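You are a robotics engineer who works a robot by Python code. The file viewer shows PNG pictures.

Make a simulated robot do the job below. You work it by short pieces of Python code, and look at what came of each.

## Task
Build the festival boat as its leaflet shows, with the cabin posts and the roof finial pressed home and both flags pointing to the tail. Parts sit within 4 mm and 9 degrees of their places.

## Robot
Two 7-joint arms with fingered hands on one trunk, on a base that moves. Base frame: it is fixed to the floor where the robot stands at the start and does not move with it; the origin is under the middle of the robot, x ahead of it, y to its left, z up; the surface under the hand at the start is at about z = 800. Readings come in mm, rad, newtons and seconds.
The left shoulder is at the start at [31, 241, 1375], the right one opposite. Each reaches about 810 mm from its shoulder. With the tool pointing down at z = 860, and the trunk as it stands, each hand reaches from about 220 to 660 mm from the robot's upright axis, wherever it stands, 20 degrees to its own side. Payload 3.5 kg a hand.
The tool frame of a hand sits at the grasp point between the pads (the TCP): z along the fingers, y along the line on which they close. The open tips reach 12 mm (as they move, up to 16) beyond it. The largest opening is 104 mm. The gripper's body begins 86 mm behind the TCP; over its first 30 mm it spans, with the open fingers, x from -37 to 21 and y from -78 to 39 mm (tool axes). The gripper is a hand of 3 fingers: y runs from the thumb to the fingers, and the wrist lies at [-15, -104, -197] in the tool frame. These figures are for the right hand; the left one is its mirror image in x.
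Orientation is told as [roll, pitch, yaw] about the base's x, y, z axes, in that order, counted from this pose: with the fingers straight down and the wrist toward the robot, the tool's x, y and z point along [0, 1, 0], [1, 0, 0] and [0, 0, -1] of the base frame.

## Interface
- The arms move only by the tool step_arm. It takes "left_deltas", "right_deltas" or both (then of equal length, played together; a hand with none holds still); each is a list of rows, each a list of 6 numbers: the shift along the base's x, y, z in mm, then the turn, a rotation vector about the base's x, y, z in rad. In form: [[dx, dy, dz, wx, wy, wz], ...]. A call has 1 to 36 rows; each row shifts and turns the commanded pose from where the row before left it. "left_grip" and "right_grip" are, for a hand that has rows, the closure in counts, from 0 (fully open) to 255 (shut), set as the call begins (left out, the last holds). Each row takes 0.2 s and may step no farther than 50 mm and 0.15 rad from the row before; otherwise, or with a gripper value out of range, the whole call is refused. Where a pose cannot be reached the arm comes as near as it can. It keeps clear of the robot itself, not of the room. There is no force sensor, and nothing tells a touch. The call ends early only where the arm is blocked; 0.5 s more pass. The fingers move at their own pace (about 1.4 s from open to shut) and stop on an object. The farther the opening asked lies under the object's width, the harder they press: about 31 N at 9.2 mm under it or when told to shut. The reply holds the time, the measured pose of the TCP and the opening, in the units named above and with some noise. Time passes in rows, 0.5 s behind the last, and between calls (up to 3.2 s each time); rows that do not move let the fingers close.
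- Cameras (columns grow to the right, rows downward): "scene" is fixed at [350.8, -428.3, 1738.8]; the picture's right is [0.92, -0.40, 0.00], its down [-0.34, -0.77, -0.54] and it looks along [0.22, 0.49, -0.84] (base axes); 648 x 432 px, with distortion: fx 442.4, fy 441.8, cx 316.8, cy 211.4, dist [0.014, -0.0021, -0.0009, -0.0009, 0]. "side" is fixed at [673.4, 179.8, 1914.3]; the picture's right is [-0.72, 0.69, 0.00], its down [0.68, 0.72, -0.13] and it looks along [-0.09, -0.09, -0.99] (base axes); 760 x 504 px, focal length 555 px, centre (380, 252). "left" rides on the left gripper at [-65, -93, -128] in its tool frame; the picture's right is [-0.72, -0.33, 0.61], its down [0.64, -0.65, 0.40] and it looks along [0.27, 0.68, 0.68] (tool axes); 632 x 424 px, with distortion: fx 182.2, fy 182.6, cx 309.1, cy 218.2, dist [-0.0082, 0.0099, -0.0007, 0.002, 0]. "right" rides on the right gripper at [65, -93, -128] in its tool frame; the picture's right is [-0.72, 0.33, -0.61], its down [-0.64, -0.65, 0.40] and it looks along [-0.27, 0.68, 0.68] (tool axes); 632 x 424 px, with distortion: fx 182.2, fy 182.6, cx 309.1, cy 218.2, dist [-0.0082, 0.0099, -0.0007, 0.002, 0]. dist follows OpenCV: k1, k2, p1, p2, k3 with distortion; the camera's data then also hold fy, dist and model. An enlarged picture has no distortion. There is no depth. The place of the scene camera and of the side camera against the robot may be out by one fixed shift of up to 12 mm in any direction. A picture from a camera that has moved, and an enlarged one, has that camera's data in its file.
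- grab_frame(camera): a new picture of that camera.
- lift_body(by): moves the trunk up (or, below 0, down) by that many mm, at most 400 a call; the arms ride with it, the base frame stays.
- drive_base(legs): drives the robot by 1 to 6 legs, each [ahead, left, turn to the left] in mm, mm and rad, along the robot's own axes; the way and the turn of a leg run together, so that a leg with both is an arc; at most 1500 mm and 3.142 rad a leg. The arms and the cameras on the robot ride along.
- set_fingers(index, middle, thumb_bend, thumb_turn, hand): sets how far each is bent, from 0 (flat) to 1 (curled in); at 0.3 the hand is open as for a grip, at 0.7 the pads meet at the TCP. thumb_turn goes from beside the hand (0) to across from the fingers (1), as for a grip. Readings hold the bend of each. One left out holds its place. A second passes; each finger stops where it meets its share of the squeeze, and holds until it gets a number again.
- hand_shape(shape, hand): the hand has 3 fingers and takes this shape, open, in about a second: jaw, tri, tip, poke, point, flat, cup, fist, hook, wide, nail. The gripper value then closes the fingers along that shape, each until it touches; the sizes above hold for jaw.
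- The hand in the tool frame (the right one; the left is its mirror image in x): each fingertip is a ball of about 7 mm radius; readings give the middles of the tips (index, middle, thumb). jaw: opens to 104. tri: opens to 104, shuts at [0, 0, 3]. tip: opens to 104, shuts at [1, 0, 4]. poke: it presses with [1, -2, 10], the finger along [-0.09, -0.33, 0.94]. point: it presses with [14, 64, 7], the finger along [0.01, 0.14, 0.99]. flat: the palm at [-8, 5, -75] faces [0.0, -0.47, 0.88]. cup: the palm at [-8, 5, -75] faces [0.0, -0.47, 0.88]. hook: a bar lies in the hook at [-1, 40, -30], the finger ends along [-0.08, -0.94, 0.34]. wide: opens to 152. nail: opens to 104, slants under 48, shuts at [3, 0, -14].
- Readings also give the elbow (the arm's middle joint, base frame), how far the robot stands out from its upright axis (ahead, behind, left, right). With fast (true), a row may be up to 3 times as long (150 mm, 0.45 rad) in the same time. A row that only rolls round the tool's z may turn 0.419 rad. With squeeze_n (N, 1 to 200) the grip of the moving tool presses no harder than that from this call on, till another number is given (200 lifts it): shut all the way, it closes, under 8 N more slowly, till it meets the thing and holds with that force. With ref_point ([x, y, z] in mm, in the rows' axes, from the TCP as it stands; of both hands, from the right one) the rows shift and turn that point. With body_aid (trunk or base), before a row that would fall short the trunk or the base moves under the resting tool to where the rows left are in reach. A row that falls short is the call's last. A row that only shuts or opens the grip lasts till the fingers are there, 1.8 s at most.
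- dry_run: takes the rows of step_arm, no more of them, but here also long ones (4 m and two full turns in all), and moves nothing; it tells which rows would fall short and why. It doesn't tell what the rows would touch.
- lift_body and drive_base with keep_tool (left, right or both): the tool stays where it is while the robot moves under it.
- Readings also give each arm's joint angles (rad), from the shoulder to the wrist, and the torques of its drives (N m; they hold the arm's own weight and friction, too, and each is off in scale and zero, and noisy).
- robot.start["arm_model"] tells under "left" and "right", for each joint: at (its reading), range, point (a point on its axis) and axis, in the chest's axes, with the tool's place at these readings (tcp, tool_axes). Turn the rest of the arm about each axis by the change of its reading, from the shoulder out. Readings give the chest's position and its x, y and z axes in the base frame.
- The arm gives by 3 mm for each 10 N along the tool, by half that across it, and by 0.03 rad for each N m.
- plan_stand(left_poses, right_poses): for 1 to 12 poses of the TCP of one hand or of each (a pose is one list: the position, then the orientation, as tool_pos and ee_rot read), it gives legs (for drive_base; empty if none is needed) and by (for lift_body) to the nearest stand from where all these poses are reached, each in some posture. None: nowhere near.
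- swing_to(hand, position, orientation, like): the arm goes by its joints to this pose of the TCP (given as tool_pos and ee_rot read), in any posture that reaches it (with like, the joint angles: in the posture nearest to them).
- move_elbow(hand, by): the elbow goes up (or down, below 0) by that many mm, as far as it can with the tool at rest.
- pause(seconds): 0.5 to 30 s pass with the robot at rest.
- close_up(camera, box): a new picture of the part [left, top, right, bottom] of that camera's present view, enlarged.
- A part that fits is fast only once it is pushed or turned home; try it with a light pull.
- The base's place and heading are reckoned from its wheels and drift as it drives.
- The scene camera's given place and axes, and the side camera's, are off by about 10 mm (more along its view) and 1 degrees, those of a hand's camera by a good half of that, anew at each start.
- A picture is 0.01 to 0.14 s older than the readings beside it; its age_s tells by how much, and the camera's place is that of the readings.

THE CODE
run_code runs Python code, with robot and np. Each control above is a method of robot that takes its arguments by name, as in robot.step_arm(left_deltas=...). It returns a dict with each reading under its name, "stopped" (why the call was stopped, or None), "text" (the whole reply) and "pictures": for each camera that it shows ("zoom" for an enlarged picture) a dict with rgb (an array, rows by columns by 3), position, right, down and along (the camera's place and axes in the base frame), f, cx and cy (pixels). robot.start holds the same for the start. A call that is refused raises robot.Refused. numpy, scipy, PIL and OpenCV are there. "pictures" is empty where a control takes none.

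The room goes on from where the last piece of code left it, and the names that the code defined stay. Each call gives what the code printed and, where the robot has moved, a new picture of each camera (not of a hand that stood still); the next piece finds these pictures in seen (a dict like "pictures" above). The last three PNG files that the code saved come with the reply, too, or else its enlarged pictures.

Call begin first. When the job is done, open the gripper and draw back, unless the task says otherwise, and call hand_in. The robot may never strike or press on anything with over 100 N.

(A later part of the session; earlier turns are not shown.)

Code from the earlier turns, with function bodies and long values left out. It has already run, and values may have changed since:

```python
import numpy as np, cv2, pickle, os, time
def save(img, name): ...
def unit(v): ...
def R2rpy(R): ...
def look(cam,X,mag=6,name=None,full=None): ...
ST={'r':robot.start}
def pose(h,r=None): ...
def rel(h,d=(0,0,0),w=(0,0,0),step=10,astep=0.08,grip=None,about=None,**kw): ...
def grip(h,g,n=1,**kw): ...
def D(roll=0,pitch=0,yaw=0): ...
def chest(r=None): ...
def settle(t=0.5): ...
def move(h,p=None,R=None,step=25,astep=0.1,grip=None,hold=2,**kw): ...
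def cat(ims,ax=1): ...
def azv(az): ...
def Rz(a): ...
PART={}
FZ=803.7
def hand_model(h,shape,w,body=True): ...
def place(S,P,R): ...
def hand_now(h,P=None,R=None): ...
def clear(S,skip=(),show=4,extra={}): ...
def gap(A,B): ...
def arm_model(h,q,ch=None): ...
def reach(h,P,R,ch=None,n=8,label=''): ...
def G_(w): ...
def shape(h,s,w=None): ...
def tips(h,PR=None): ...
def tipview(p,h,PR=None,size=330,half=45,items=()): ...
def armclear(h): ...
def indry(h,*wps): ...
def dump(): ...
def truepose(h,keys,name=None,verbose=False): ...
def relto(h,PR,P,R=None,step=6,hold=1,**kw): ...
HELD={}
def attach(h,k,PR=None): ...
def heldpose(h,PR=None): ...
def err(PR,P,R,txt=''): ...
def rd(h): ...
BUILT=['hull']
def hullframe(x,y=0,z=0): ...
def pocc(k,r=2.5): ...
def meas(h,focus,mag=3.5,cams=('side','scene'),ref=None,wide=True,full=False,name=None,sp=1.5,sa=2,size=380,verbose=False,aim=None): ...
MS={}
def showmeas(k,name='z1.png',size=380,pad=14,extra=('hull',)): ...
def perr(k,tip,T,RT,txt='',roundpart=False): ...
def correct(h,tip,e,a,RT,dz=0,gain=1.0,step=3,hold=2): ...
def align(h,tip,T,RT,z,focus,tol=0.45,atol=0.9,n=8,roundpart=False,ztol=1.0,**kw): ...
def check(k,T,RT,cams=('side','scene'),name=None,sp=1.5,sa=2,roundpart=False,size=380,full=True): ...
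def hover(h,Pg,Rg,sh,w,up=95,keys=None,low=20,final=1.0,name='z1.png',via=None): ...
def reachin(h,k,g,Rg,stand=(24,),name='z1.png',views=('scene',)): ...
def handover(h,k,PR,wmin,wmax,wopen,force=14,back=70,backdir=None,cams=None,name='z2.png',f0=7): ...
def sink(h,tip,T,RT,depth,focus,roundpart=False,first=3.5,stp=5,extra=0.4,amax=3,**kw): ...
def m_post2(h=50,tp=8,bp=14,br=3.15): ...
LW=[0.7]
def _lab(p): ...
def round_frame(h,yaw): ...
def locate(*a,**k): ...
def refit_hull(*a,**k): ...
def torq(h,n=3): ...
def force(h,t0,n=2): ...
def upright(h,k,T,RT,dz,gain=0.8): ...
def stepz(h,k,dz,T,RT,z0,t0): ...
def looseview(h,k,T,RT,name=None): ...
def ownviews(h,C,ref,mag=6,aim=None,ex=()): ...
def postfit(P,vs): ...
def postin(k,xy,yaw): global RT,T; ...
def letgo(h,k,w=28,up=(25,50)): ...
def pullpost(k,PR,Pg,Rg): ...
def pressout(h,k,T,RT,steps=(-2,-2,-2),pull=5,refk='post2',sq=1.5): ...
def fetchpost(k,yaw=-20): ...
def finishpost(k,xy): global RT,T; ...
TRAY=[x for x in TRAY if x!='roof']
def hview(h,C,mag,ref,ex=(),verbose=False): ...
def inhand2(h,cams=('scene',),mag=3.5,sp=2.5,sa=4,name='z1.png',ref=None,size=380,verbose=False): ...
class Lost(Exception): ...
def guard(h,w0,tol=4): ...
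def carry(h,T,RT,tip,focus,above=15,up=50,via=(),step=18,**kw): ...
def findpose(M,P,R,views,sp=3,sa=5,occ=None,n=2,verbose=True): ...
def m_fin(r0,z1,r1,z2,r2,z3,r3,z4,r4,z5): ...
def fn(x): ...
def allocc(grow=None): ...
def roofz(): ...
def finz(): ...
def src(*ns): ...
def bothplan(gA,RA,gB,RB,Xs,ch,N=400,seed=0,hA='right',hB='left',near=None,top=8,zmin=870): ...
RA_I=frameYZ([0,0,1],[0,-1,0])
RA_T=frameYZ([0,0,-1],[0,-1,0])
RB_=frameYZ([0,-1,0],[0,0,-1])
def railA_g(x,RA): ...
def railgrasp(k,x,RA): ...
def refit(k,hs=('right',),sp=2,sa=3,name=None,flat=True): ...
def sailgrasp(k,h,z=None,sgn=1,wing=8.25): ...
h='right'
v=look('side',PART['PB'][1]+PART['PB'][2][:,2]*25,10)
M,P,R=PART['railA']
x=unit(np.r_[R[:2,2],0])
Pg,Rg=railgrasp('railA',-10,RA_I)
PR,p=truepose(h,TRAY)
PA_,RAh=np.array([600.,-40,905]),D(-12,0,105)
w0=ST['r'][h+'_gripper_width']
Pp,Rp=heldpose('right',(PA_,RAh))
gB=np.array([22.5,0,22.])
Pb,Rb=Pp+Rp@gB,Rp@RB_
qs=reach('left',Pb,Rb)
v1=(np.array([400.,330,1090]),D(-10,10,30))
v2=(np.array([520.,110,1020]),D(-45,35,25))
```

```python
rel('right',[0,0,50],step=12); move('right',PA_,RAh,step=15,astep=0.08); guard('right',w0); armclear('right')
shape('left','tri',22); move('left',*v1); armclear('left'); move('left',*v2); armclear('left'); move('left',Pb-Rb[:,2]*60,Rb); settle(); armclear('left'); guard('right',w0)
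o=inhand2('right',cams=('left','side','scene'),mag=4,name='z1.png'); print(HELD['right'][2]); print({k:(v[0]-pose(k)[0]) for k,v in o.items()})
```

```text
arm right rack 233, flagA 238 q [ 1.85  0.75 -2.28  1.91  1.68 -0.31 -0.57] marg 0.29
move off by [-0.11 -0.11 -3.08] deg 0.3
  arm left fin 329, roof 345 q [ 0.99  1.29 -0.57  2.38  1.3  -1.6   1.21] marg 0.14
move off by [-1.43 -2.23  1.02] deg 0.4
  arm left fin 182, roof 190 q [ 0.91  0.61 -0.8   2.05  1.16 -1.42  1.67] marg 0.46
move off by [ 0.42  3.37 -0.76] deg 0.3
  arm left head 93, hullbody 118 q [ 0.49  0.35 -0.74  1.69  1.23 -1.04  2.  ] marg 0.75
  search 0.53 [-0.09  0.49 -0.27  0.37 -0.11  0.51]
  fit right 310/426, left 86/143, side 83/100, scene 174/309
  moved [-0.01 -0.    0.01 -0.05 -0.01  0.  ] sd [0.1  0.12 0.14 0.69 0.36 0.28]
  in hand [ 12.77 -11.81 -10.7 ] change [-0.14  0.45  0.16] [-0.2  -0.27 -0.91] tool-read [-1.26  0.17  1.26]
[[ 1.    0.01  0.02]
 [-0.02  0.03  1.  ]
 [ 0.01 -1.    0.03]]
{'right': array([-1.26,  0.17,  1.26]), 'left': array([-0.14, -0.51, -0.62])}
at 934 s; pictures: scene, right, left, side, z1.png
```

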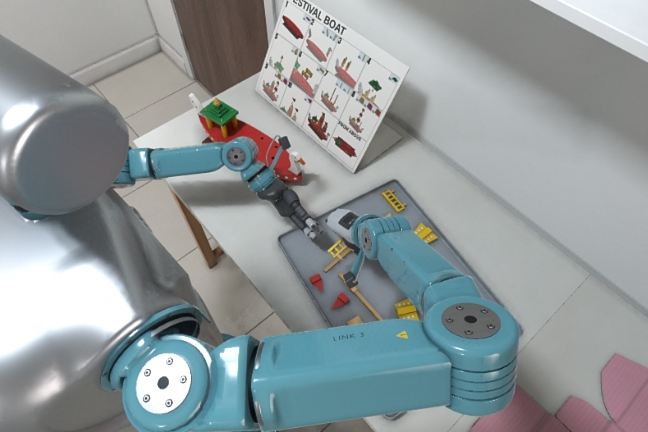

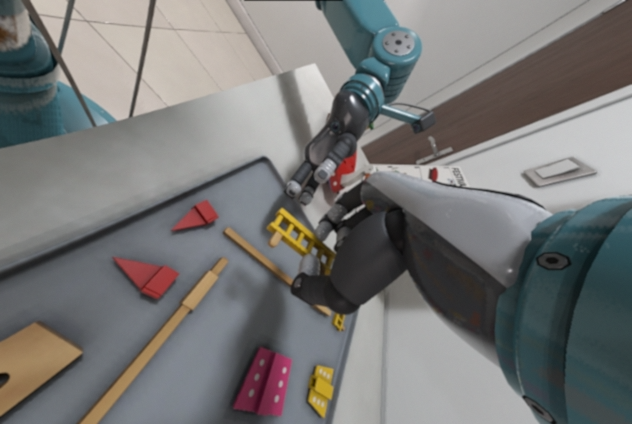

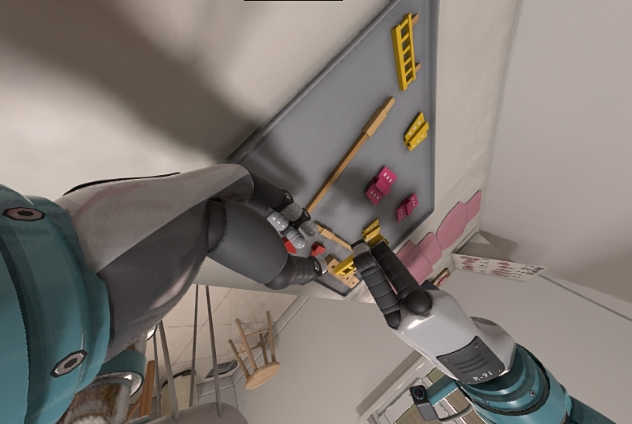

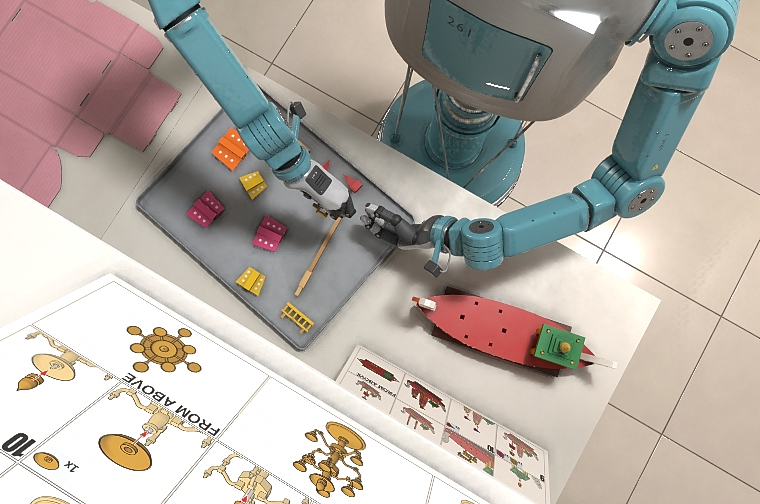

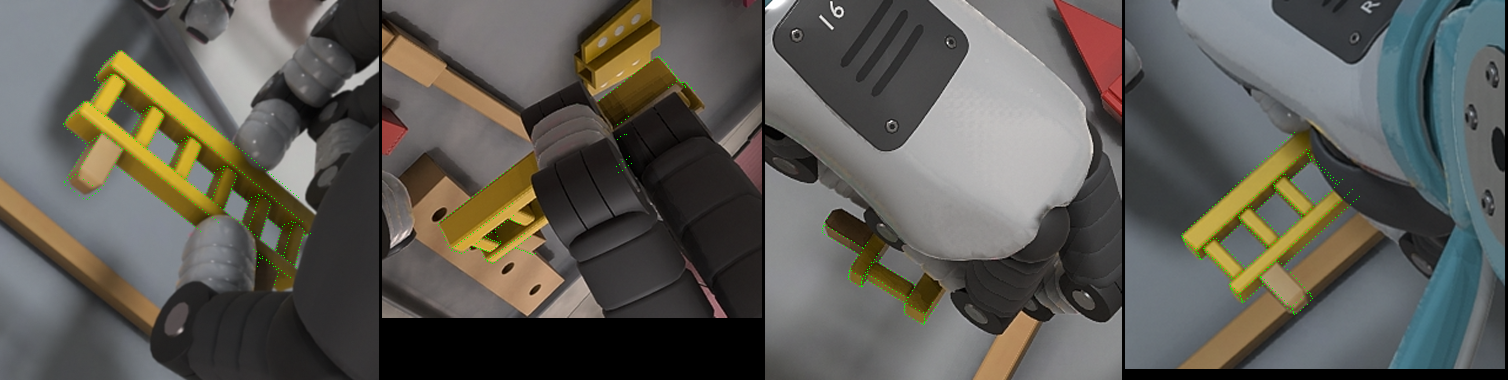

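```python
s35='''
def reach2(h,g,Rg,o,stand=(22,),name='z1.png',mag=4,tol=0.9,**kw):
    "brings hand h to the grasp (g,Rg) on the part that the other hand holds; o: last result of inhand2"
    a='right' if h=='left' else 'left'; k=HELD[a][0]
    for s in list(stand)+[0,0,0]:
        M,P,R=PART[k]; Pb,Rb=P+R@np.asarray(g,float),R@Rg; e,an=err(o[h],Pb,Rb)
        if s==0 and np.abs(e).max()<tol: break
        relto(h,o[h],Pb-Rb[:,2]*s,Rb if s else None,step=6 if s else 4); settle(); o=inhand2(a,cams=(h,'side','scene'),mag=mag,name=None,sp=1.5,sa=2.5,**kw)
    else: M,P,R=PART[k]; Pb,Rb=P+R@np.asarray(g,float),R@Rg; e,an=err(o[h],Pb,Rb)
    print('  hand gap %.1f'%gap(hand_now(h,*o[h]),hand_now(a,*o[a])),'tips in part',(tips(h,o[h])-P)@R)
    if name: save(cat([tipview(v,h,o[h],size=380,items=[PART[k]]) for v in MS['views']]),name)
    return o
'''
open('tb35.py','w').write(s35); exec(s35)
gB=[22,-1.5,22]
o=reach2('left',gB,RB_,o)
```

```text
err [ -2.24   1.02 -62.  ] deg [ 0.22  0.49 -0.64]
  search 0.51 [-0.04 -0.07 -0.04 -0.44  0.08 -0.27]
  fit right 307/427, left 43/94, side 77/100, scene 187/309
  moved [-0.02 -0.01  0.03  0.12  0.04  0.06] sd [0.11 0.14 0.17 0.73 0.43 0.32]
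  in hand [ 12.81 -11.96 -10.88] change [ 0.04 -0.14 -0.18] [-0.25  0.33  0.04] tool-read [-1.24  0.13  1.19]
    err [ -0.5    0.48 -22.68] deg [ 0.32 -0.    0.37]
  search 0.50 [ 0.04  0.18 -0.38 -0.55 -0.23 -0.25]
  fit right 292/428, left 38/71, side 84/101, scene 173/301
  moved [ 0.   -0.01  0.01 -0.07 -0.03 -0.01] sd [0.11 0.13 0.17 0.79 0.43 0.29]
  in hand [ 12.73 -11.85 -10.66] change [-0.08  0.1   0.22] [ 0.98 -0.3   0.12] tool-read [-1.3   0.12  1.21]
    err [-0.11 -1.04  0.63] deg [-0.54 -0.1   0.17]
  search 0.48 [-0.06 -0.01  0.06  0.44  0.14  0.1 ]
  fit right 293/427, left 34/68, side 85/100, scene 179/300
  moved [-0.   -0.    0.01  0.03  0.02  0.02] sd [0.11 0.14 0.18 0.77 0.45 0.3 ]
  in hand [ 12.81 -11.85 -10.75] change [ 0.08  0.   -0.09] [-0.61  0.1  -0.06] tool-read [-1.27  0.13  1.19]
    err [0.16 0.19 0.74] deg [-0.02 -0.1   0.24]
  hand gap 7.5 tips in part [[ 12.77 -20.75  17.28]
 [ 30.38 -19.92  17.55]
 [ 22.24  17.41  18.36]]
at 940 s; pictures: scene, left, side, z1.png
```

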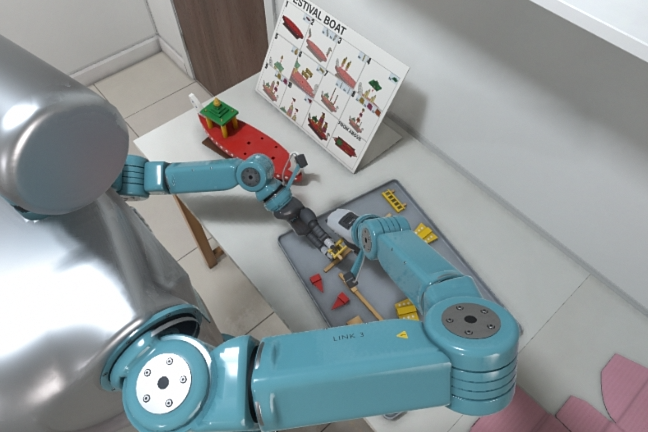

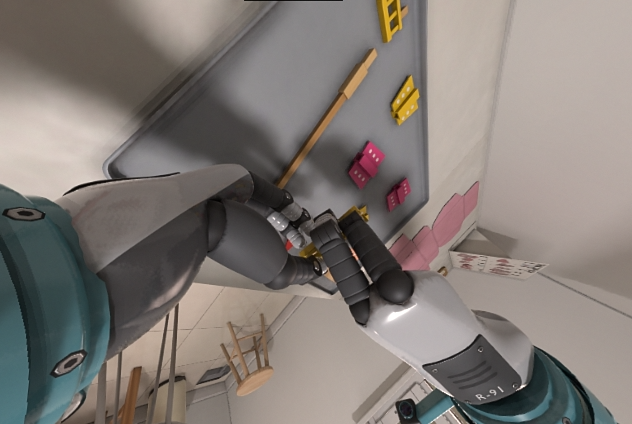

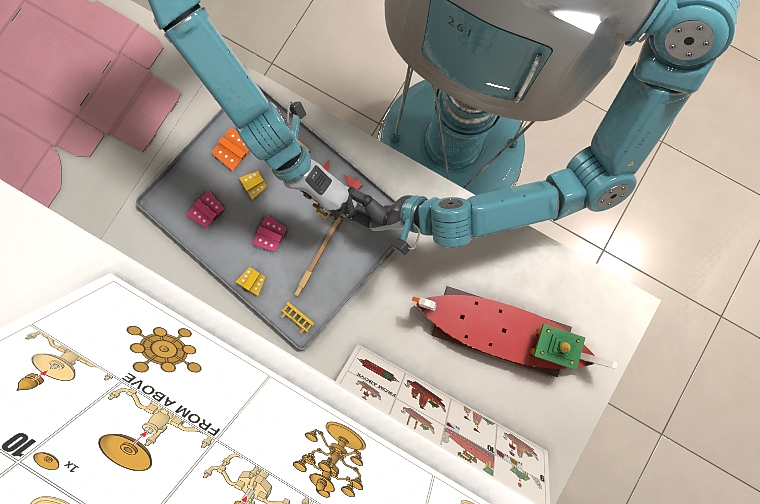

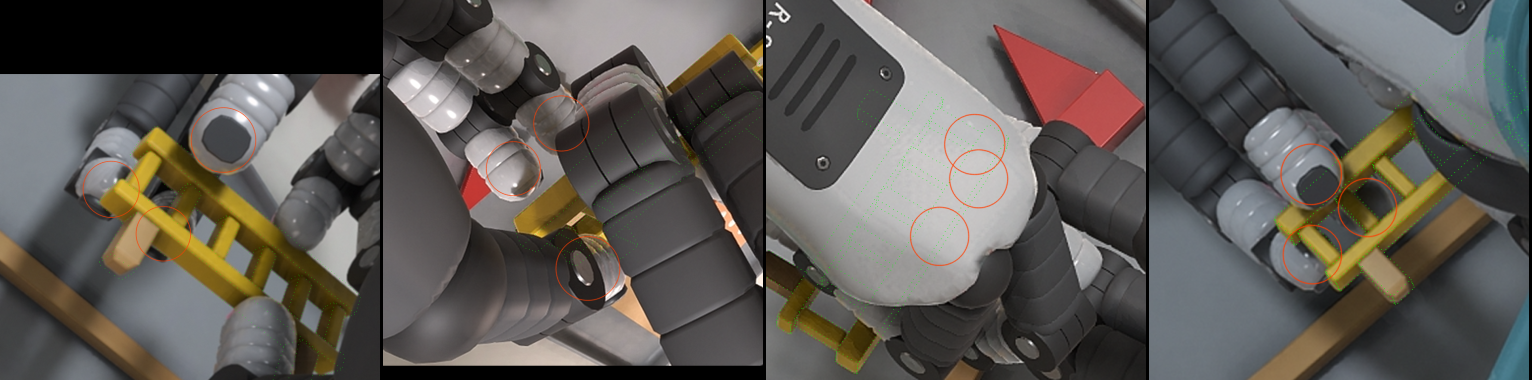

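```python
rel('left',-pose('left')[1][:,2]*1.0); settle()
grip('left',255,n=4,squeeze_n=7); rd('left'); rd('right')
o=inhand2('right',cams=('left','side','scene'),mag=4,name=None,sp=2,sa=5); M,P,R=PART['railA']; print((tips('left',o['left'])-P)@R); print(R.T@o['left'][1])
save(cat([tipview(v,'left',o['left'],size=380,items=[PART['railA']]) for v in MS['views']]),'z1.png')
```

```text
left w 2.8 [[-9.1, 7.6, 3.5], [7.5, 6.3, 4.1], [0.3, -11.1, 2.9]]
  right w 17.3 [[3.6, 15.8, -13.8], [-8.9, -3.7, -56.8], [3.1, -17.4, -14.7]]
  search 0.47 [-0.01 -0.16 -0.3   0.36  0.62 -0.61]
  fit right 279/416, left 16/59, side 80/100, scene 160/288
  moved [-0.02 -0.03  0.03 -0.01  0.09  0.04] sd [0.12 0.18 0.23 0.81 0.62 0.36]
  in hand [ 12.96 -12.22 -10.64] change [ 0.15 -0.37  0.11] [-0.43  0.91  0.15] tool-read [-1.27  0.13  1.22]
[[ 11.81 -10.45  19.18]
 [ 28.43  -9.46  18.57]
 [ 21.57   8.06  19.89]]
[[ 1.   -0.02 -0.  ]
 [-0.02 -1.    0.01]
 [-0.   -0.01 -1.  ]]
at 942 s; pictures: scene, left, side, z1.png
```

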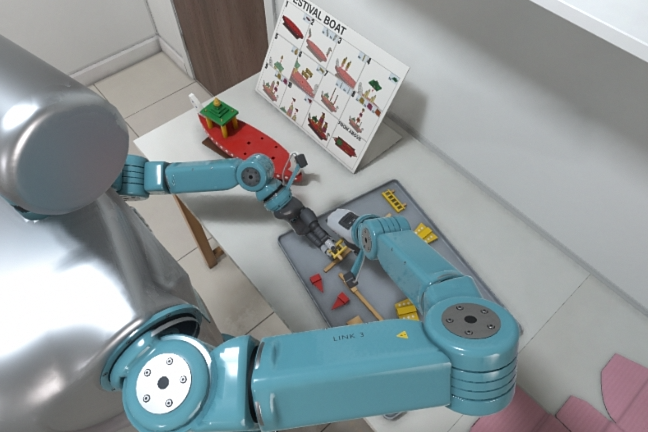

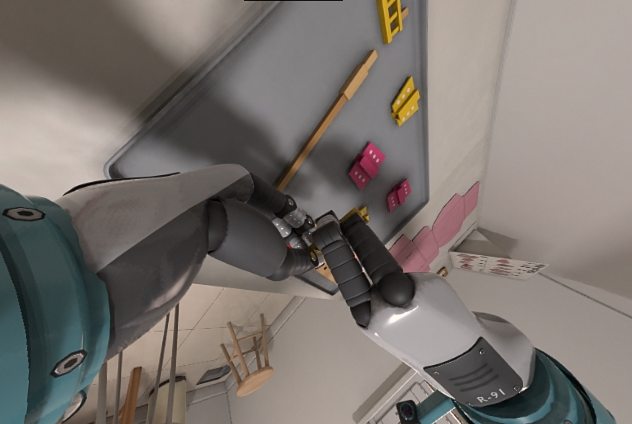

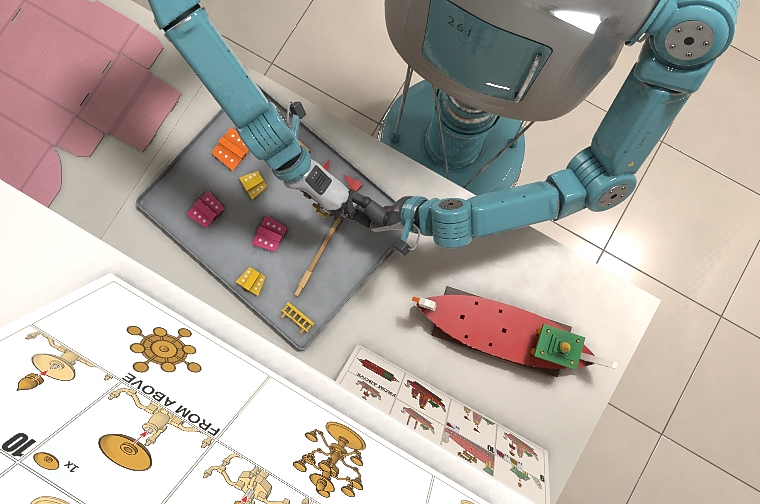

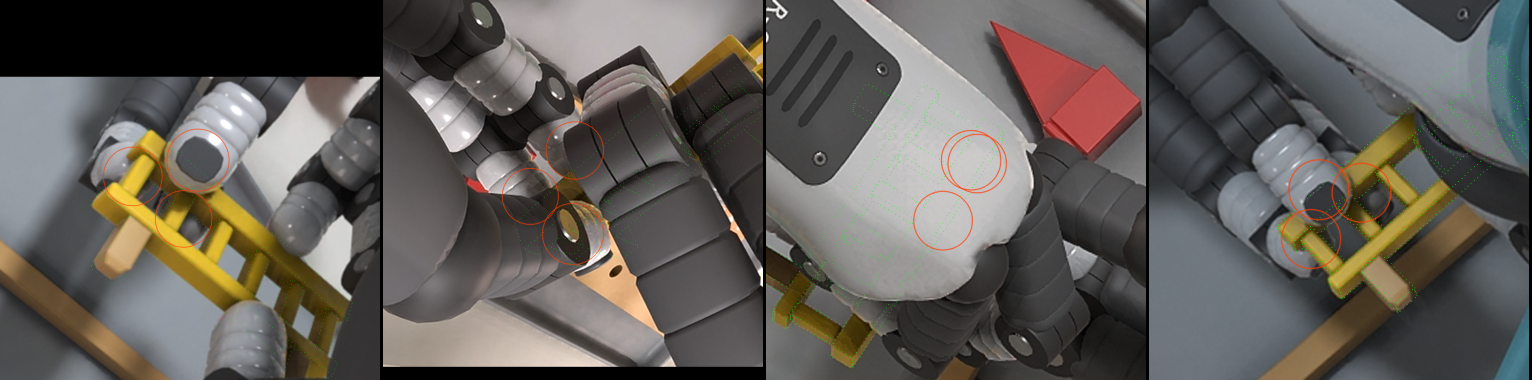

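```python
attach('left','railA',o['left']); grip('right',G_(31)); HELD.pop('right'); rd('left')
rel('right',-pose('right')[1][:,2]*22,step=6); rel('right',-pose('right')[1][:,2]*30+azv(-75)*25,step=12); settle(); rd('left')
o=inhand2('left',cams=('right','side','scene'),mag=4,name='z1.png',sp=2,sa=5); print(HELD['left'][2])
grip('left',255,n=2,squeeze_n=10); settle(8); rd('left')
o=inhand2('left',cams=('right','side','scene'),mag=4,name='z2.png',sp=2,sa=5); print(HELD['left'][2]); M,P,R=PART['railA']; print((tips('left',o['left'])-P)@R)
```

```text
left w 3.0 [[-9.1, 7.6, 3.5], [8.5, 6.9, 4.1], [0.3, -11.1, 2.9]]
  left w 2.9 [[-9.1, 7.6, 3.5], [8.5, 6.9, 4.1], [0.3, -11.1, 2.9]]
  search 0.53 [ 0.5   0.43 -0.81 -2.12  1.14 -0.51]
  fit left 292/376, right 297/474, side 167/249, scene 247/355
  moved [-0.   -0.   -0.   -0.01 -0.    0.  ] sd [0.08 0.07 0.09 0.5  0.34 0.22]
  in hand [-21.47  -1.71  22.58] change [-0.38  0.78 -0.18] [ 2.05 -0.12 -1.82] tool-read [ 0.26  0.05 -0.14]
[[ 1.   -0.05  0.  ]
 [-0.05 -1.    0.03]
 [-0.   -0.03 -1.  ]]
  left w 2.6 [[-7.8, 7.6, 4.3], [8.0, 5.8, 3.5], [0.3, -11.1, 2.9]]
  search 0.53 [-0.35 -0.55 -0.3   1.67  1.26 -1.14]
  fit left 246/362, right 271/475, side 153/244, scene 234/359
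  moved [-0.   -0.    0.   -0.05 -0.01 -0.01] sd [0.09 0.08 0.09 0.51 0.34 0.22]
  in hand [-20.71  -1.34  23.1 ] change [0.76 0.37 0.52] [-0.69  1.49 -0.8 ] tool-read [ 0.26  0.1  -0.13]
[[ 1.   -0.07 -0.02]
 [-0.07 -1.    0.02]
 [-0.03 -0.02 -1.  ]]
[[12.78 -9.48 18.63]
 [28.68 -8.7  19.01]
 [22.11  8.67 19.51]]
at 955 s; pictures: scene, right, side, z1.png, z2.png
```

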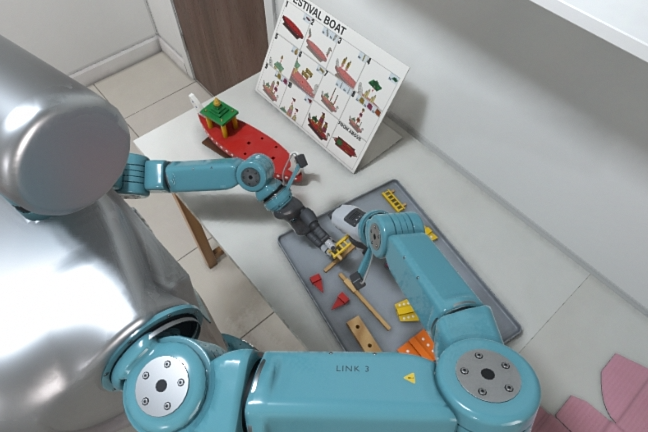

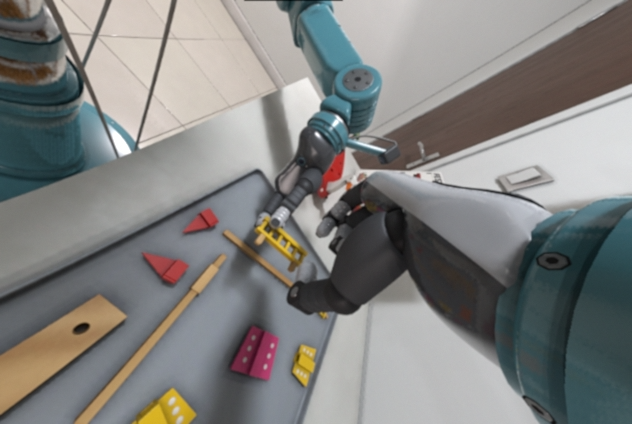

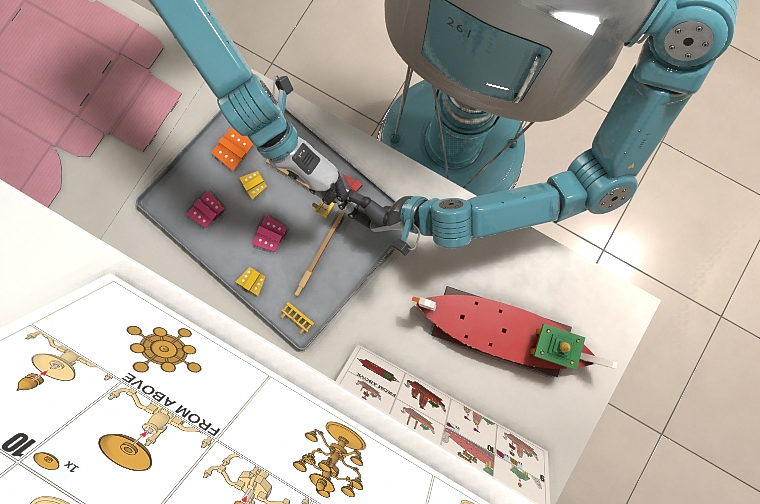

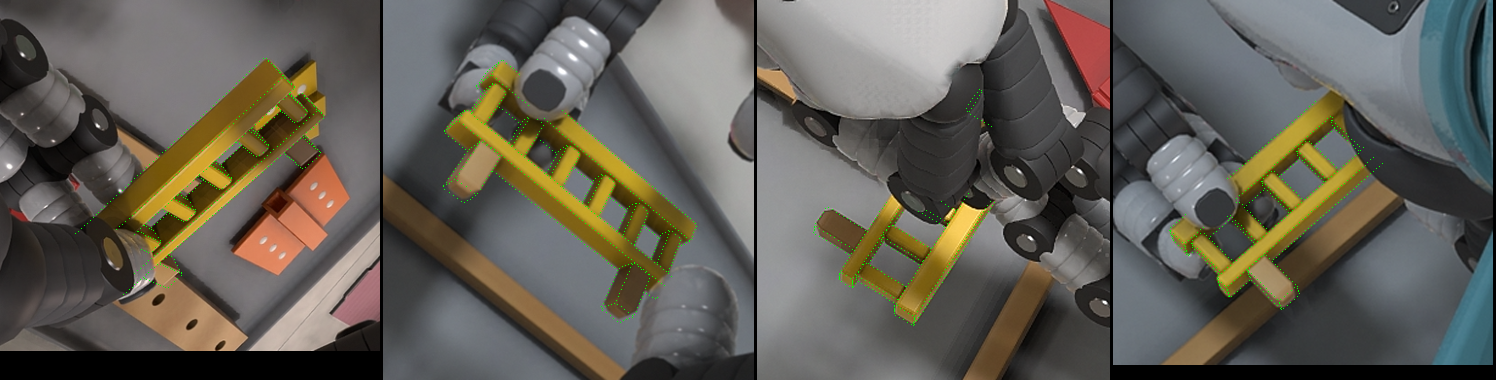

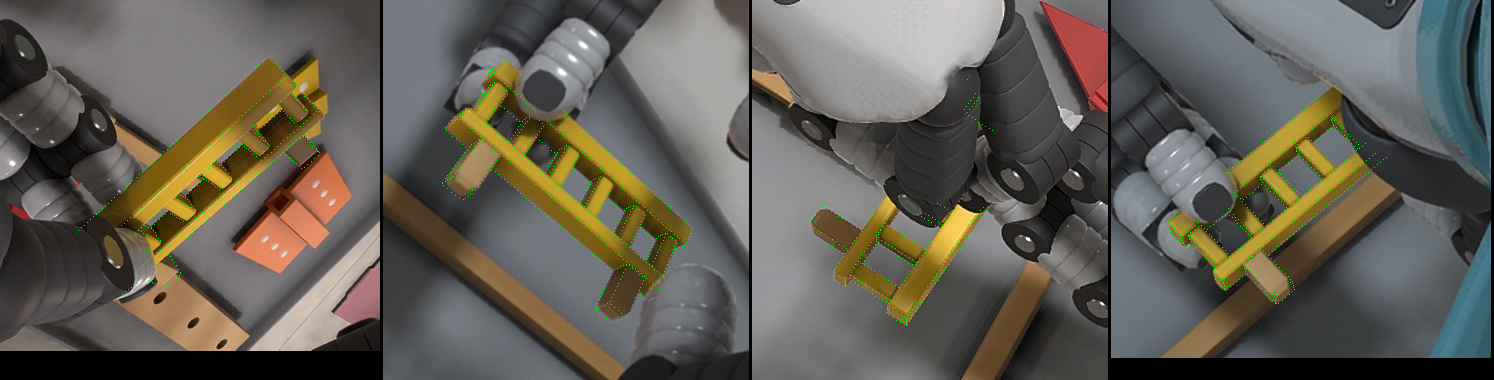

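```python
move('right',[680,-260,980],D(0,0,50)); armclear('right')
h='left'; T,RH=hullframe(46,33); RT=RH@Rz(180); tip=[0,0,-12]
via=[(pose(h)[0]+[-10,20,40],pose(h)[1]),(np.array([600.,110,1000]),D(-40,30,25)),(np.array([580.,270,1000]),D(0,0,28))]
ok=carry(h,T,RT,tip,[0,0,2],above=15,up=45,via=via); perr('railA',tip,T,RT)
```

```text
move off by [ 0.81 -3.4  -0.38] deg 0.2
  arm right rack 310, O 314 q [ 1.92  1.46 -2.03  1.95  1.56 -0.7  -0.07] marg 0.53
  tool [551.6  352.32 899.78] [-1.4  -0.96 24.56]
  clear hullbody 11.4, roof 57.2, table 61.6, post1 64.9
move off by [-0.83 -2.17  1.12] deg 0.2
  arm left fin 128, roof 143 q [ 1.02  0.91 -1.19  1.85  0.59 -1.16  1.1 ] marg 0.66
  fit left 108/114, left 972/1452
  cam corr [ 0.25 -0.77 -0.16 -0.07 -0.04  0.08] sd [0.24 0.24 0.2  0.07 0.07 0.04]
  search 0.56 [ 0.5  -0.16 -0.92  0.83  0.42  0.99]
  fit left 429/550, side 114/263, scene 380/575
  moved [-0.01 -0.01  0.03 -0.03  0.02 -0.01] sd [0.1  0.12 0.19 0.41 0.36 0.27]
   tip [ 0.17  1.7  15.1 ] deg [ 0.13 -0.77  0.83] | slip [-0.44 -0.1  -0.63] [ 0.13 -0.8   0.67]
at 971 s; pictures: scene, right, left, side, z2.png
```

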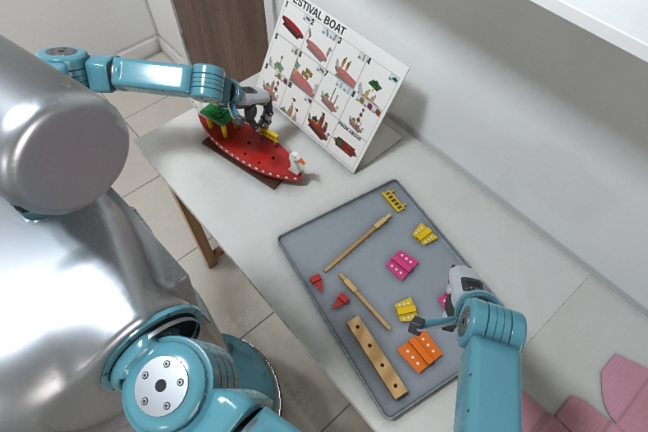

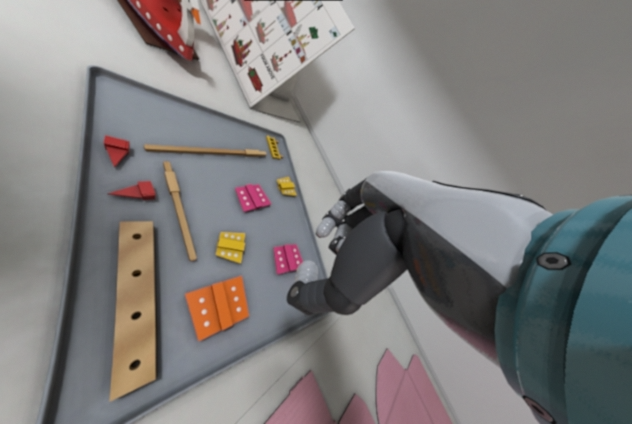

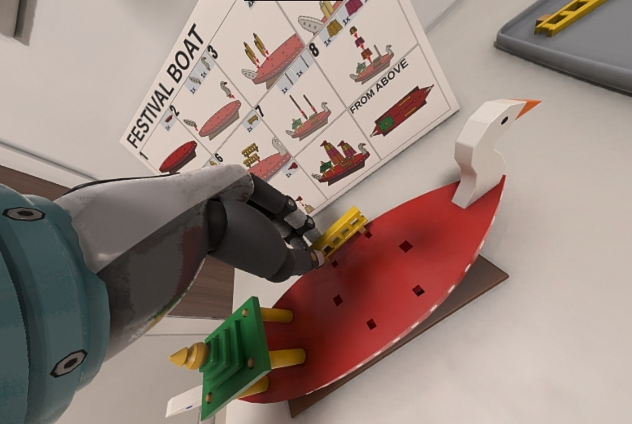

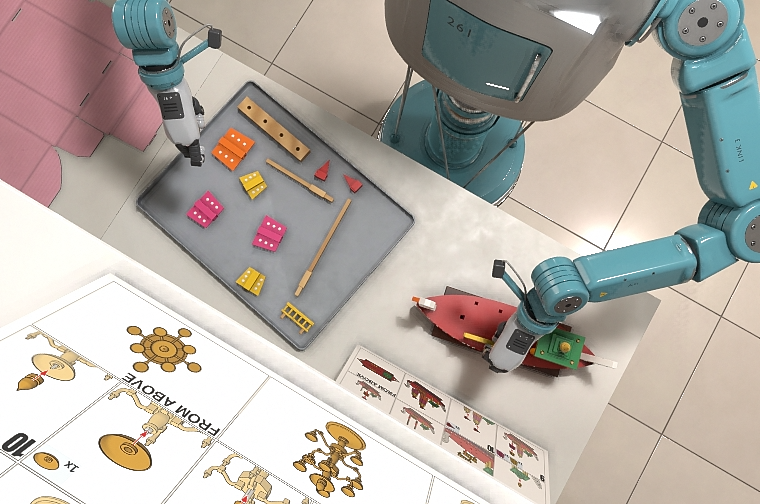

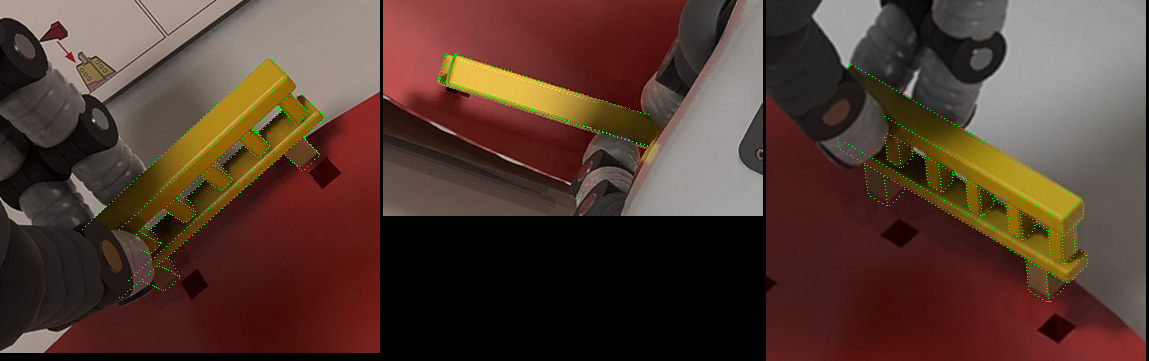

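```python
ok=align(h,tip,T,RT,2,[0,0,2],tol=0.5,atol=0.8); print(ok); showmeas('railA','z1.png')
if ok: print(sink(h,tip,T,RT,11.9,[0,0,2],stp=4)); showmeas('railA','z2.png')
```

```text
0 tip [ 0.17  1.7  15.1 ] deg [ 0.13 -0.77  0.83] | slip [-0.44 -0.1  -0.63] [ 0.13 -0.8   0.67]
  1 tip [-0.18 -0.64  0.69] deg [ 0.46  0.5  -0.36] | slip [-0.15 -0.41 -0.65] [ 0.71  1.   -0.19]
  2 tip [-1.25 -0.72  2.79] deg [-0.45  2.    0.21] | slip [-0.59  0.19  1.22] [-0.88  1.63  0.51]
  3 tip [0.34 0.86 2.26] deg [ 0.21  0.22 -0.19] | slip [-0.04  0.03  0.21] [-0.1  -0.13  0.11]
  4 tip [0.08 0.78 2.55] deg [ 0.24  0.41 -0.25] | slip [-0.02  0.06  0.04] [ 0.04  0.18 -0.05]
  5 tip [-0.16 -0.61  1.64] deg [ 0.28  0.42 -0.21] | slip [ 0.05 -0.02 -0.1 ] [0.01 0.02 0.  ]
  6 tip [-0.45 -0.59  2.62] deg [ 0.21  0.45 -0.24] | slip [ 0.02 -0.04 -0.06] [-0.11 -0.04 -0.  ]
  7 tip [-0.29  0.74  1.77] deg [ 0.21  0.47 -0.24] | slip [-0.02 -0.07 -0.1 ] [ 0.08  0.01 -0.  ]
  8 tip [-0.18 -0.26  2.05] deg [-0.57  0.68  0.99] | slip [ 0.06 -0.83  0.28] [-0.8   0.21  1.23]
False
at 977 s; pictures: scene, left, side, z1.png
```

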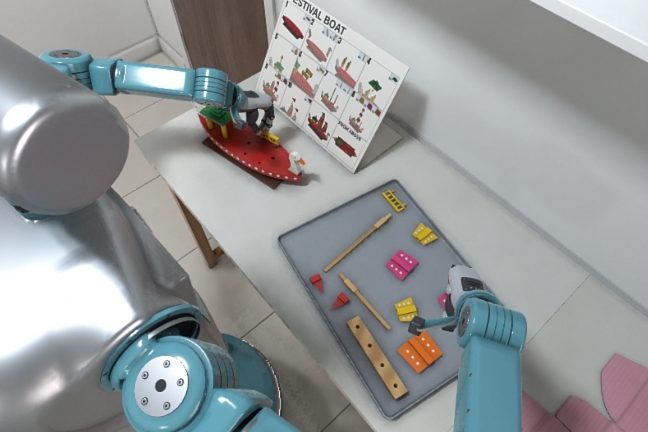

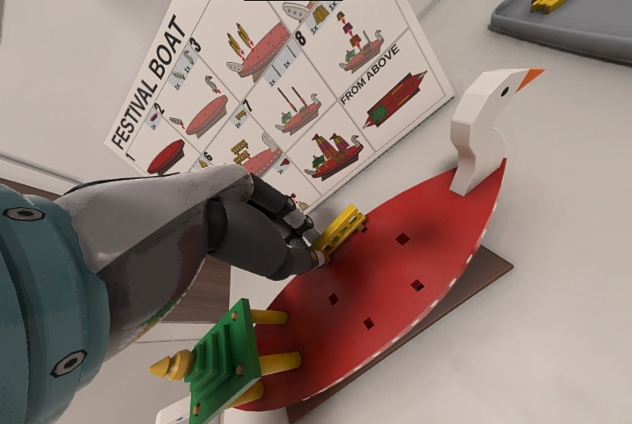

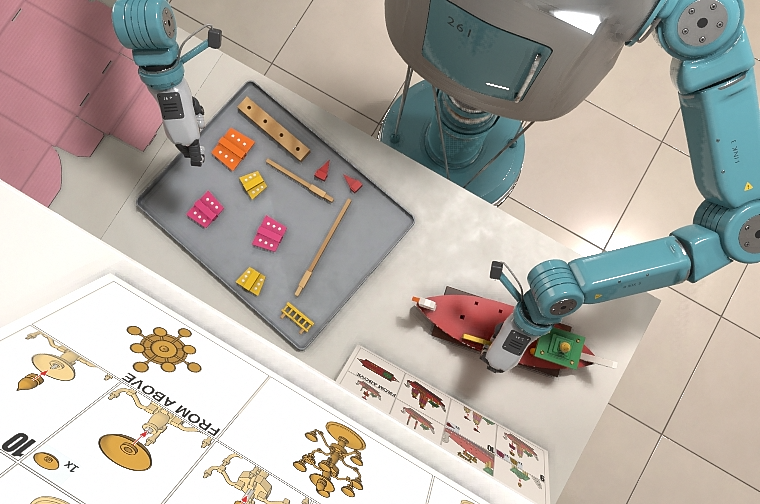

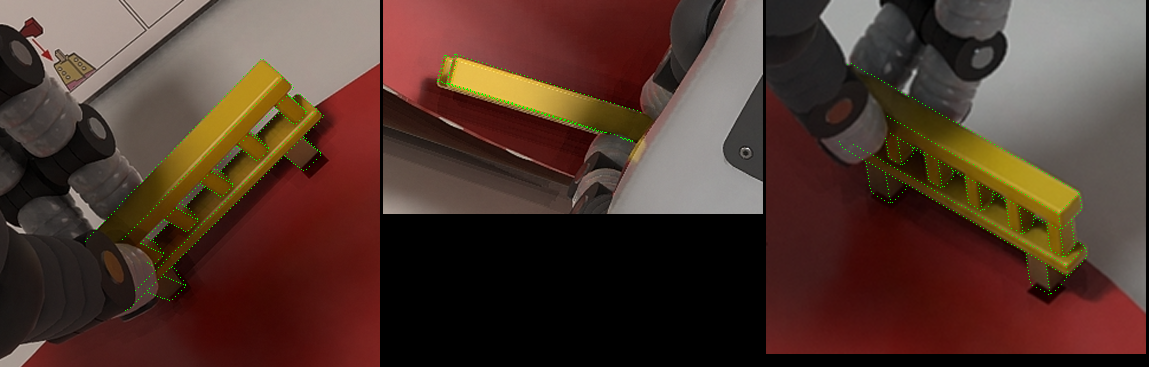

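```python
settle(); meas(h,[0,0,2]); e,a=perr('railA',tip,T,RT)
if abs(a[2])>0.7:
    correct(h,tip,e*0,np.array([0,0,a[2]]),RT); meas(h,[0,0,2]); e,a=perr('railA',tip,T,RT)
if np.abs(e[:2]).max()<0.9: print(sink(h,tip,T,RT,11.9,[0,0,2],stp=4)); 
showmeas('railA','z2.png'); rd(h)
```

```text
tip [-0.1  -0.71  1.98] deg [-0.86  0.44  1.74] | slip [ 0.04 -0.38 -0.07] [-0.29 -0.24  0.75]
   tip [ 0.6  -1.06  2.36] deg [-0.79  0.32  0.52] | slip [-0.01  0.07  0.17] [ 0.   -0.09  0.14]
  left w 2.7 [[-9.1, 7.8, 4.0], [9.6, 7.0, 2.9], [0.2, -11.7, 3.2]]
at 979 s; pictures: scene, side, z2.png
```

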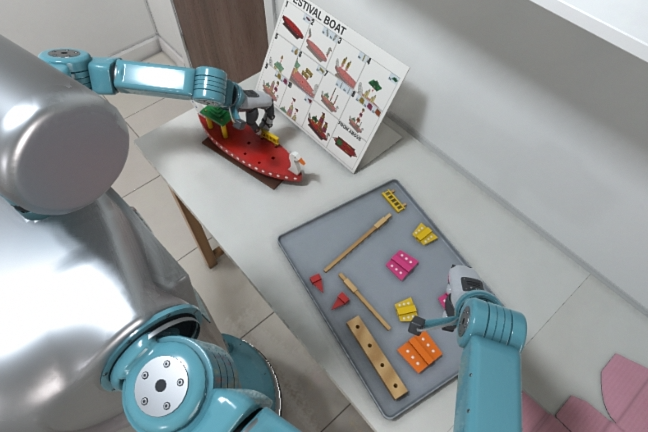

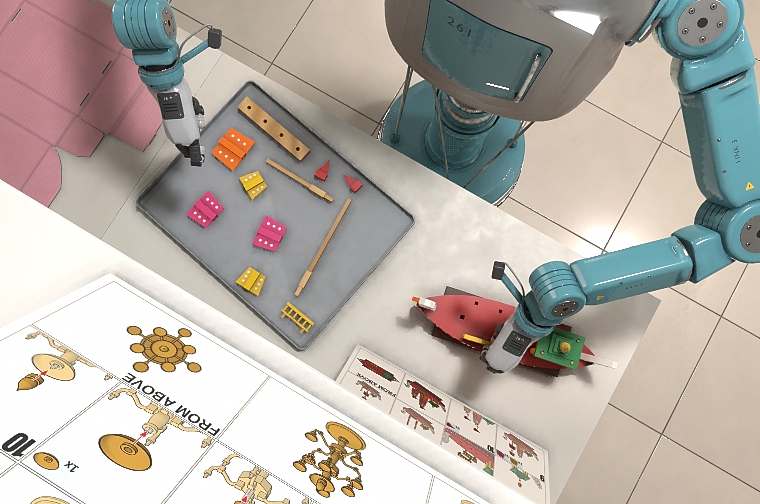

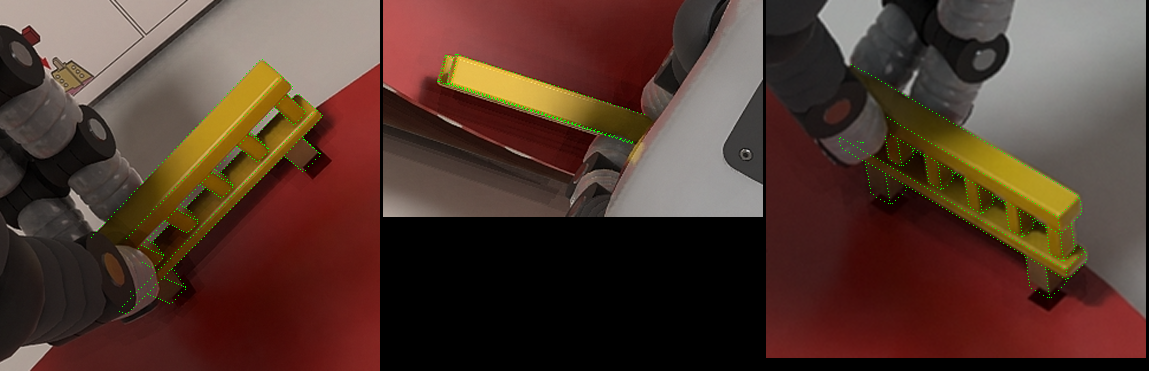

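```python
ok=align(h,tip,T,RT,2.2,[0,0,2],tol=0.62,atol=1.0,n=6); print(ok)
if ok: print(sink(h,tip,T,RT,11.9,[0,0,2],stp=4)); 
showmeas('railA','z2.png'); rd(h)
```

```text
0 tip [ 0.6  -1.06  2.36] deg [-0.79  0.32  0.52] | slip [-0.01  0.07  0.17] [ 0.   -0.09  0.14]
  1 tip [ 0.89 -0.96  2.14] deg [-0.74  0.29  0.57] | slip [ 0.03  0.01 -0.01] [ 0.04 -0.03  0.02]
  2 tip [0.45 0.17 2.28] deg [-0.53  0.39 -0.23] | slip [0.36 0.24 0.1 ] [ 0.25  0.22 -0.82]
True
  start tip [0.45 0.17 2.28] deg [-0.53  0.39 -0.23] | slip [0.36 0.24 0.1 ] [ 0.25  0.22 -0.82]
  down 4.4 of 4.3 tip [-0.06 -0.21 -2.17] deg [ 0.07  0.38 -0.23] | slip [-0.    0.21 -0.06] [ 0.61 -0.1   0.  ]
  down 4.3 of 4.0 tip [-0.06 -0.13 -6.43] deg [ 0.06  0.51 -0.32] | slip [-0.03 -0.07  0.05] [-0.11  0.17 -0.08]
  down 2.6 of 4.0 tip [-0.27 -0.94 -9.  ] deg [ 0.22  0.59 -0.24] | slip [-0.06  1.05  1.11] [0.34 0.04 0.17]
  down 3.1 of 3.3 tip [  0.31  -0.25 -12.06] deg [-0.36  0.02 -0.24] | slip [ 0.3  -0.99 -0.37] [-0.62 -0.51 -0.09]
True
  left w 3.4 [[-8.2, 8.1, 4.3], [9.6, 7.0, 2.9], [0.4, -10.8, 1.7]]
at 984 s; pictures: scene, left, side, z2.png
```

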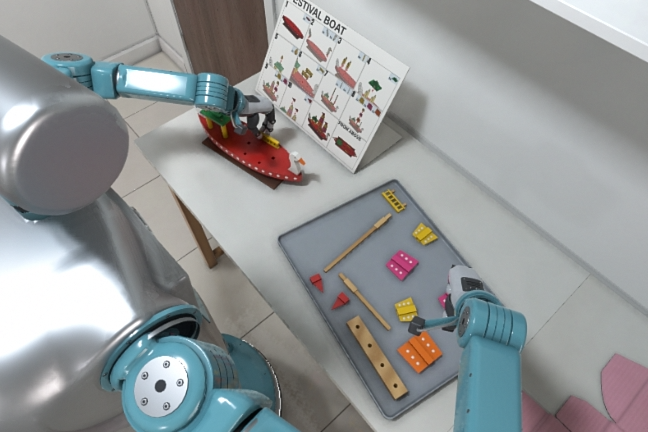

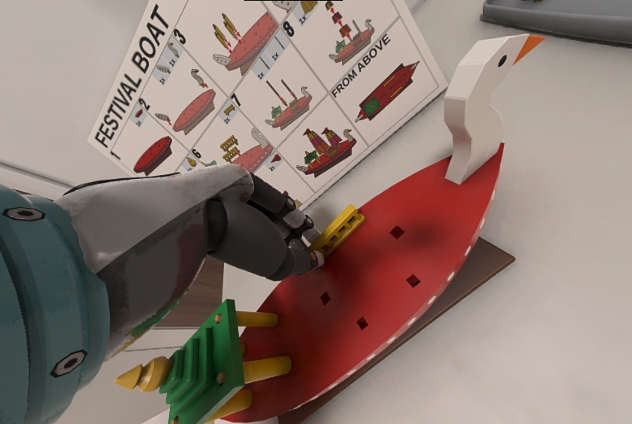

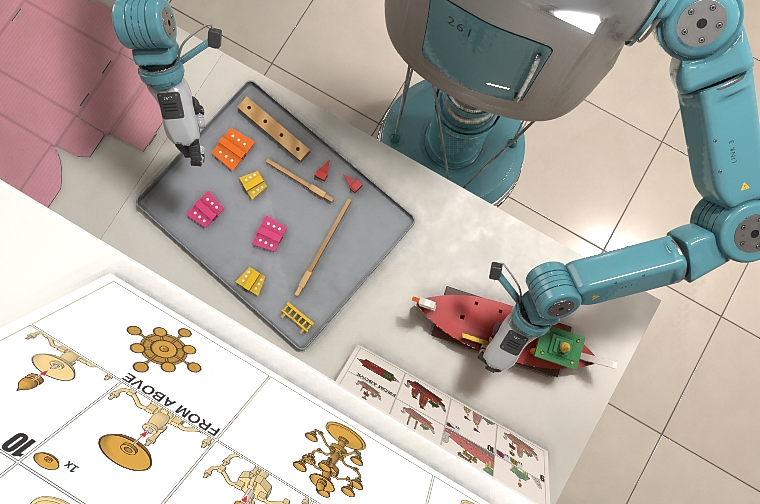

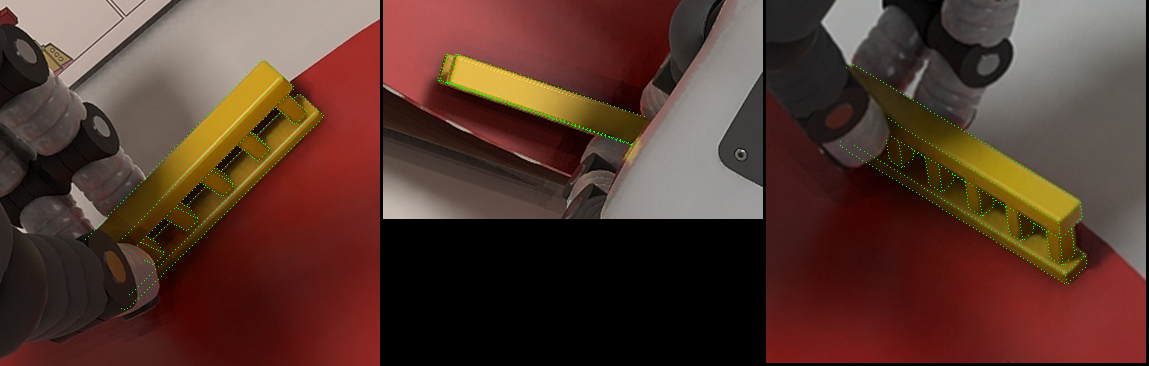

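```python
letgo(h,'railA',w=24); check('railA',T,RT,cams=('side','scene','left'),name='z1.png'); BUILT.append('railA'); dump()
ch=chest(); print(ch[0])
for xa,xb in((-11,22),):
    oT=bothplan(railA_g(xa,RA_T),RA_T,np.array([xb,0,22.]),RB_,[(590,-30,920),(600,20,950),(620,-40,940)],ch,N=3000,top=6)
for yaw in(-70,-55,-40,120,135): reach('right',[660,-30,797],D(0,0,yaw),label=str(yaw))
```

```text
hull moved [0.02 0.12 0.  ] deg -0.08
  fit side 156/233, scene 211/519, left 331/461
  moved [-0.1  -0.1  -0.16 -0.21  0.73 -0.  ] sd [0.14 0.17 0.2  0.55 0.62 0.23]
  railA origin tip [ 0.28 -0.45 -1.73] deg [ 0.96 -0.15 -0.39] | slip
[ 165.8   -54.87 1236.72]
marg 0.43 armgap 40 [600.  20. 950.] A rpy [115.  14. -15.] B rpy [-74. -24.  69.] zA [0.33 0.85 0.4 ] zB [ 0.94 -0.25 -0.25]
       [-0.13  0.05 -0.39  1.78  0.64  0.26  1.34] [ 0.15  0.03 -1.    1.67 -1.51 -0.99  2.58]
marg 0.50 armgap 40 [600.  20. 950.] A rpy [132.  21. -14.] B rpy [-63. -39.  59.] zA [0.41 0.67 0.62] zB [ 0.91 -0.22 -0.35]
       [ 0.07  0.21 -0.75  1.61  1.12  0.77  1.28] [ 0.15  0.1  -0.98  1.74 -1.5  -0.88  2.27]
marg 0.45 armgap 40 [590. -30. 920.] A rpy [137.  38. -15.] B rpy [-41. -35.  42.] zA [0.61 0.55 0.58] zB [ 0.76 -0.2  -0.62]
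       [-0.18  0.12 -0.53  1.77  1.2   0.59  1.33] [ 0.24  0.05 -1.13  1.8  -1.11 -1.06  1.78]
marg 0.39 armgap 40 [620. -40. 940.] A rpy [ 41. -27. -47.] B rpy [-128.   42.   16.] zA [ 0.72  0.2  -0.67] zB [ 0.61 -0.64  0.46]
       [ 0.14 -0.   -0.74  1.91 -1.21 -1.44  1.8 ] [ 0.17 -0.01 -0.79  1.45  0.85  0.05  1.71]
marg 0.39 armgap 40 [590. -30. 920.] A rpy [166.  47.   5.] B rpy [-13. -41.  24.] zA [0.69 0.3  0.66] zB [ 0.68  0.06 -0.73]
       [ 0.46  0.49 -1.44  1.74 -1.28 -1.42 -1.48] [ 0.36 -0.01 -1.22  1.8  -1.01 -1.27  1.34]
marg 0.38 armgap 40 [590. -30. 920.] A rpy [ 75.   9. -50.] B rpy [-81.  15.  43.] zA [ 0.71  0.65 -0.25] zB [ 0.64 -0.75 -0.15]
       [-0.17 -0.02 -0.57  2.05 -1.15 -0.94  2.53] [-0.02 -0.02 -0.67  1.8  -0.3  -0.43  1.91]
-70 right marg 0.20 [ 1.15  0.08 -1.53  0.97  0.76 -1.81  2.52] elbow [ 511. -183. 1085.] n 3
-55 right marg 0.23 [ 1.13  0.17 -1.54  1.17  0.63 -1.78  2.36] elbow [ 516. -210. 1078.] n 3
-40 right marg 0.28 [ 0.52 -0.12 -0.49  1.33 -0.56 -1.7   1.44] elbow [ 384. -182.  972.] n 3
120 right marg 0.85 [ 1.27  0.44 -1.69  0.93 -0.97  1.    1.56] elbow [ 545. -286. 1119.] n 4
135 right marg 0.64 [ 1.26  0.3  -1.65  0.67 -0.98  1.25  1.27] elbow [ 541. -243. 1114.] n 4
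at 989 s; pictures: scene, left, side, z1.png
```

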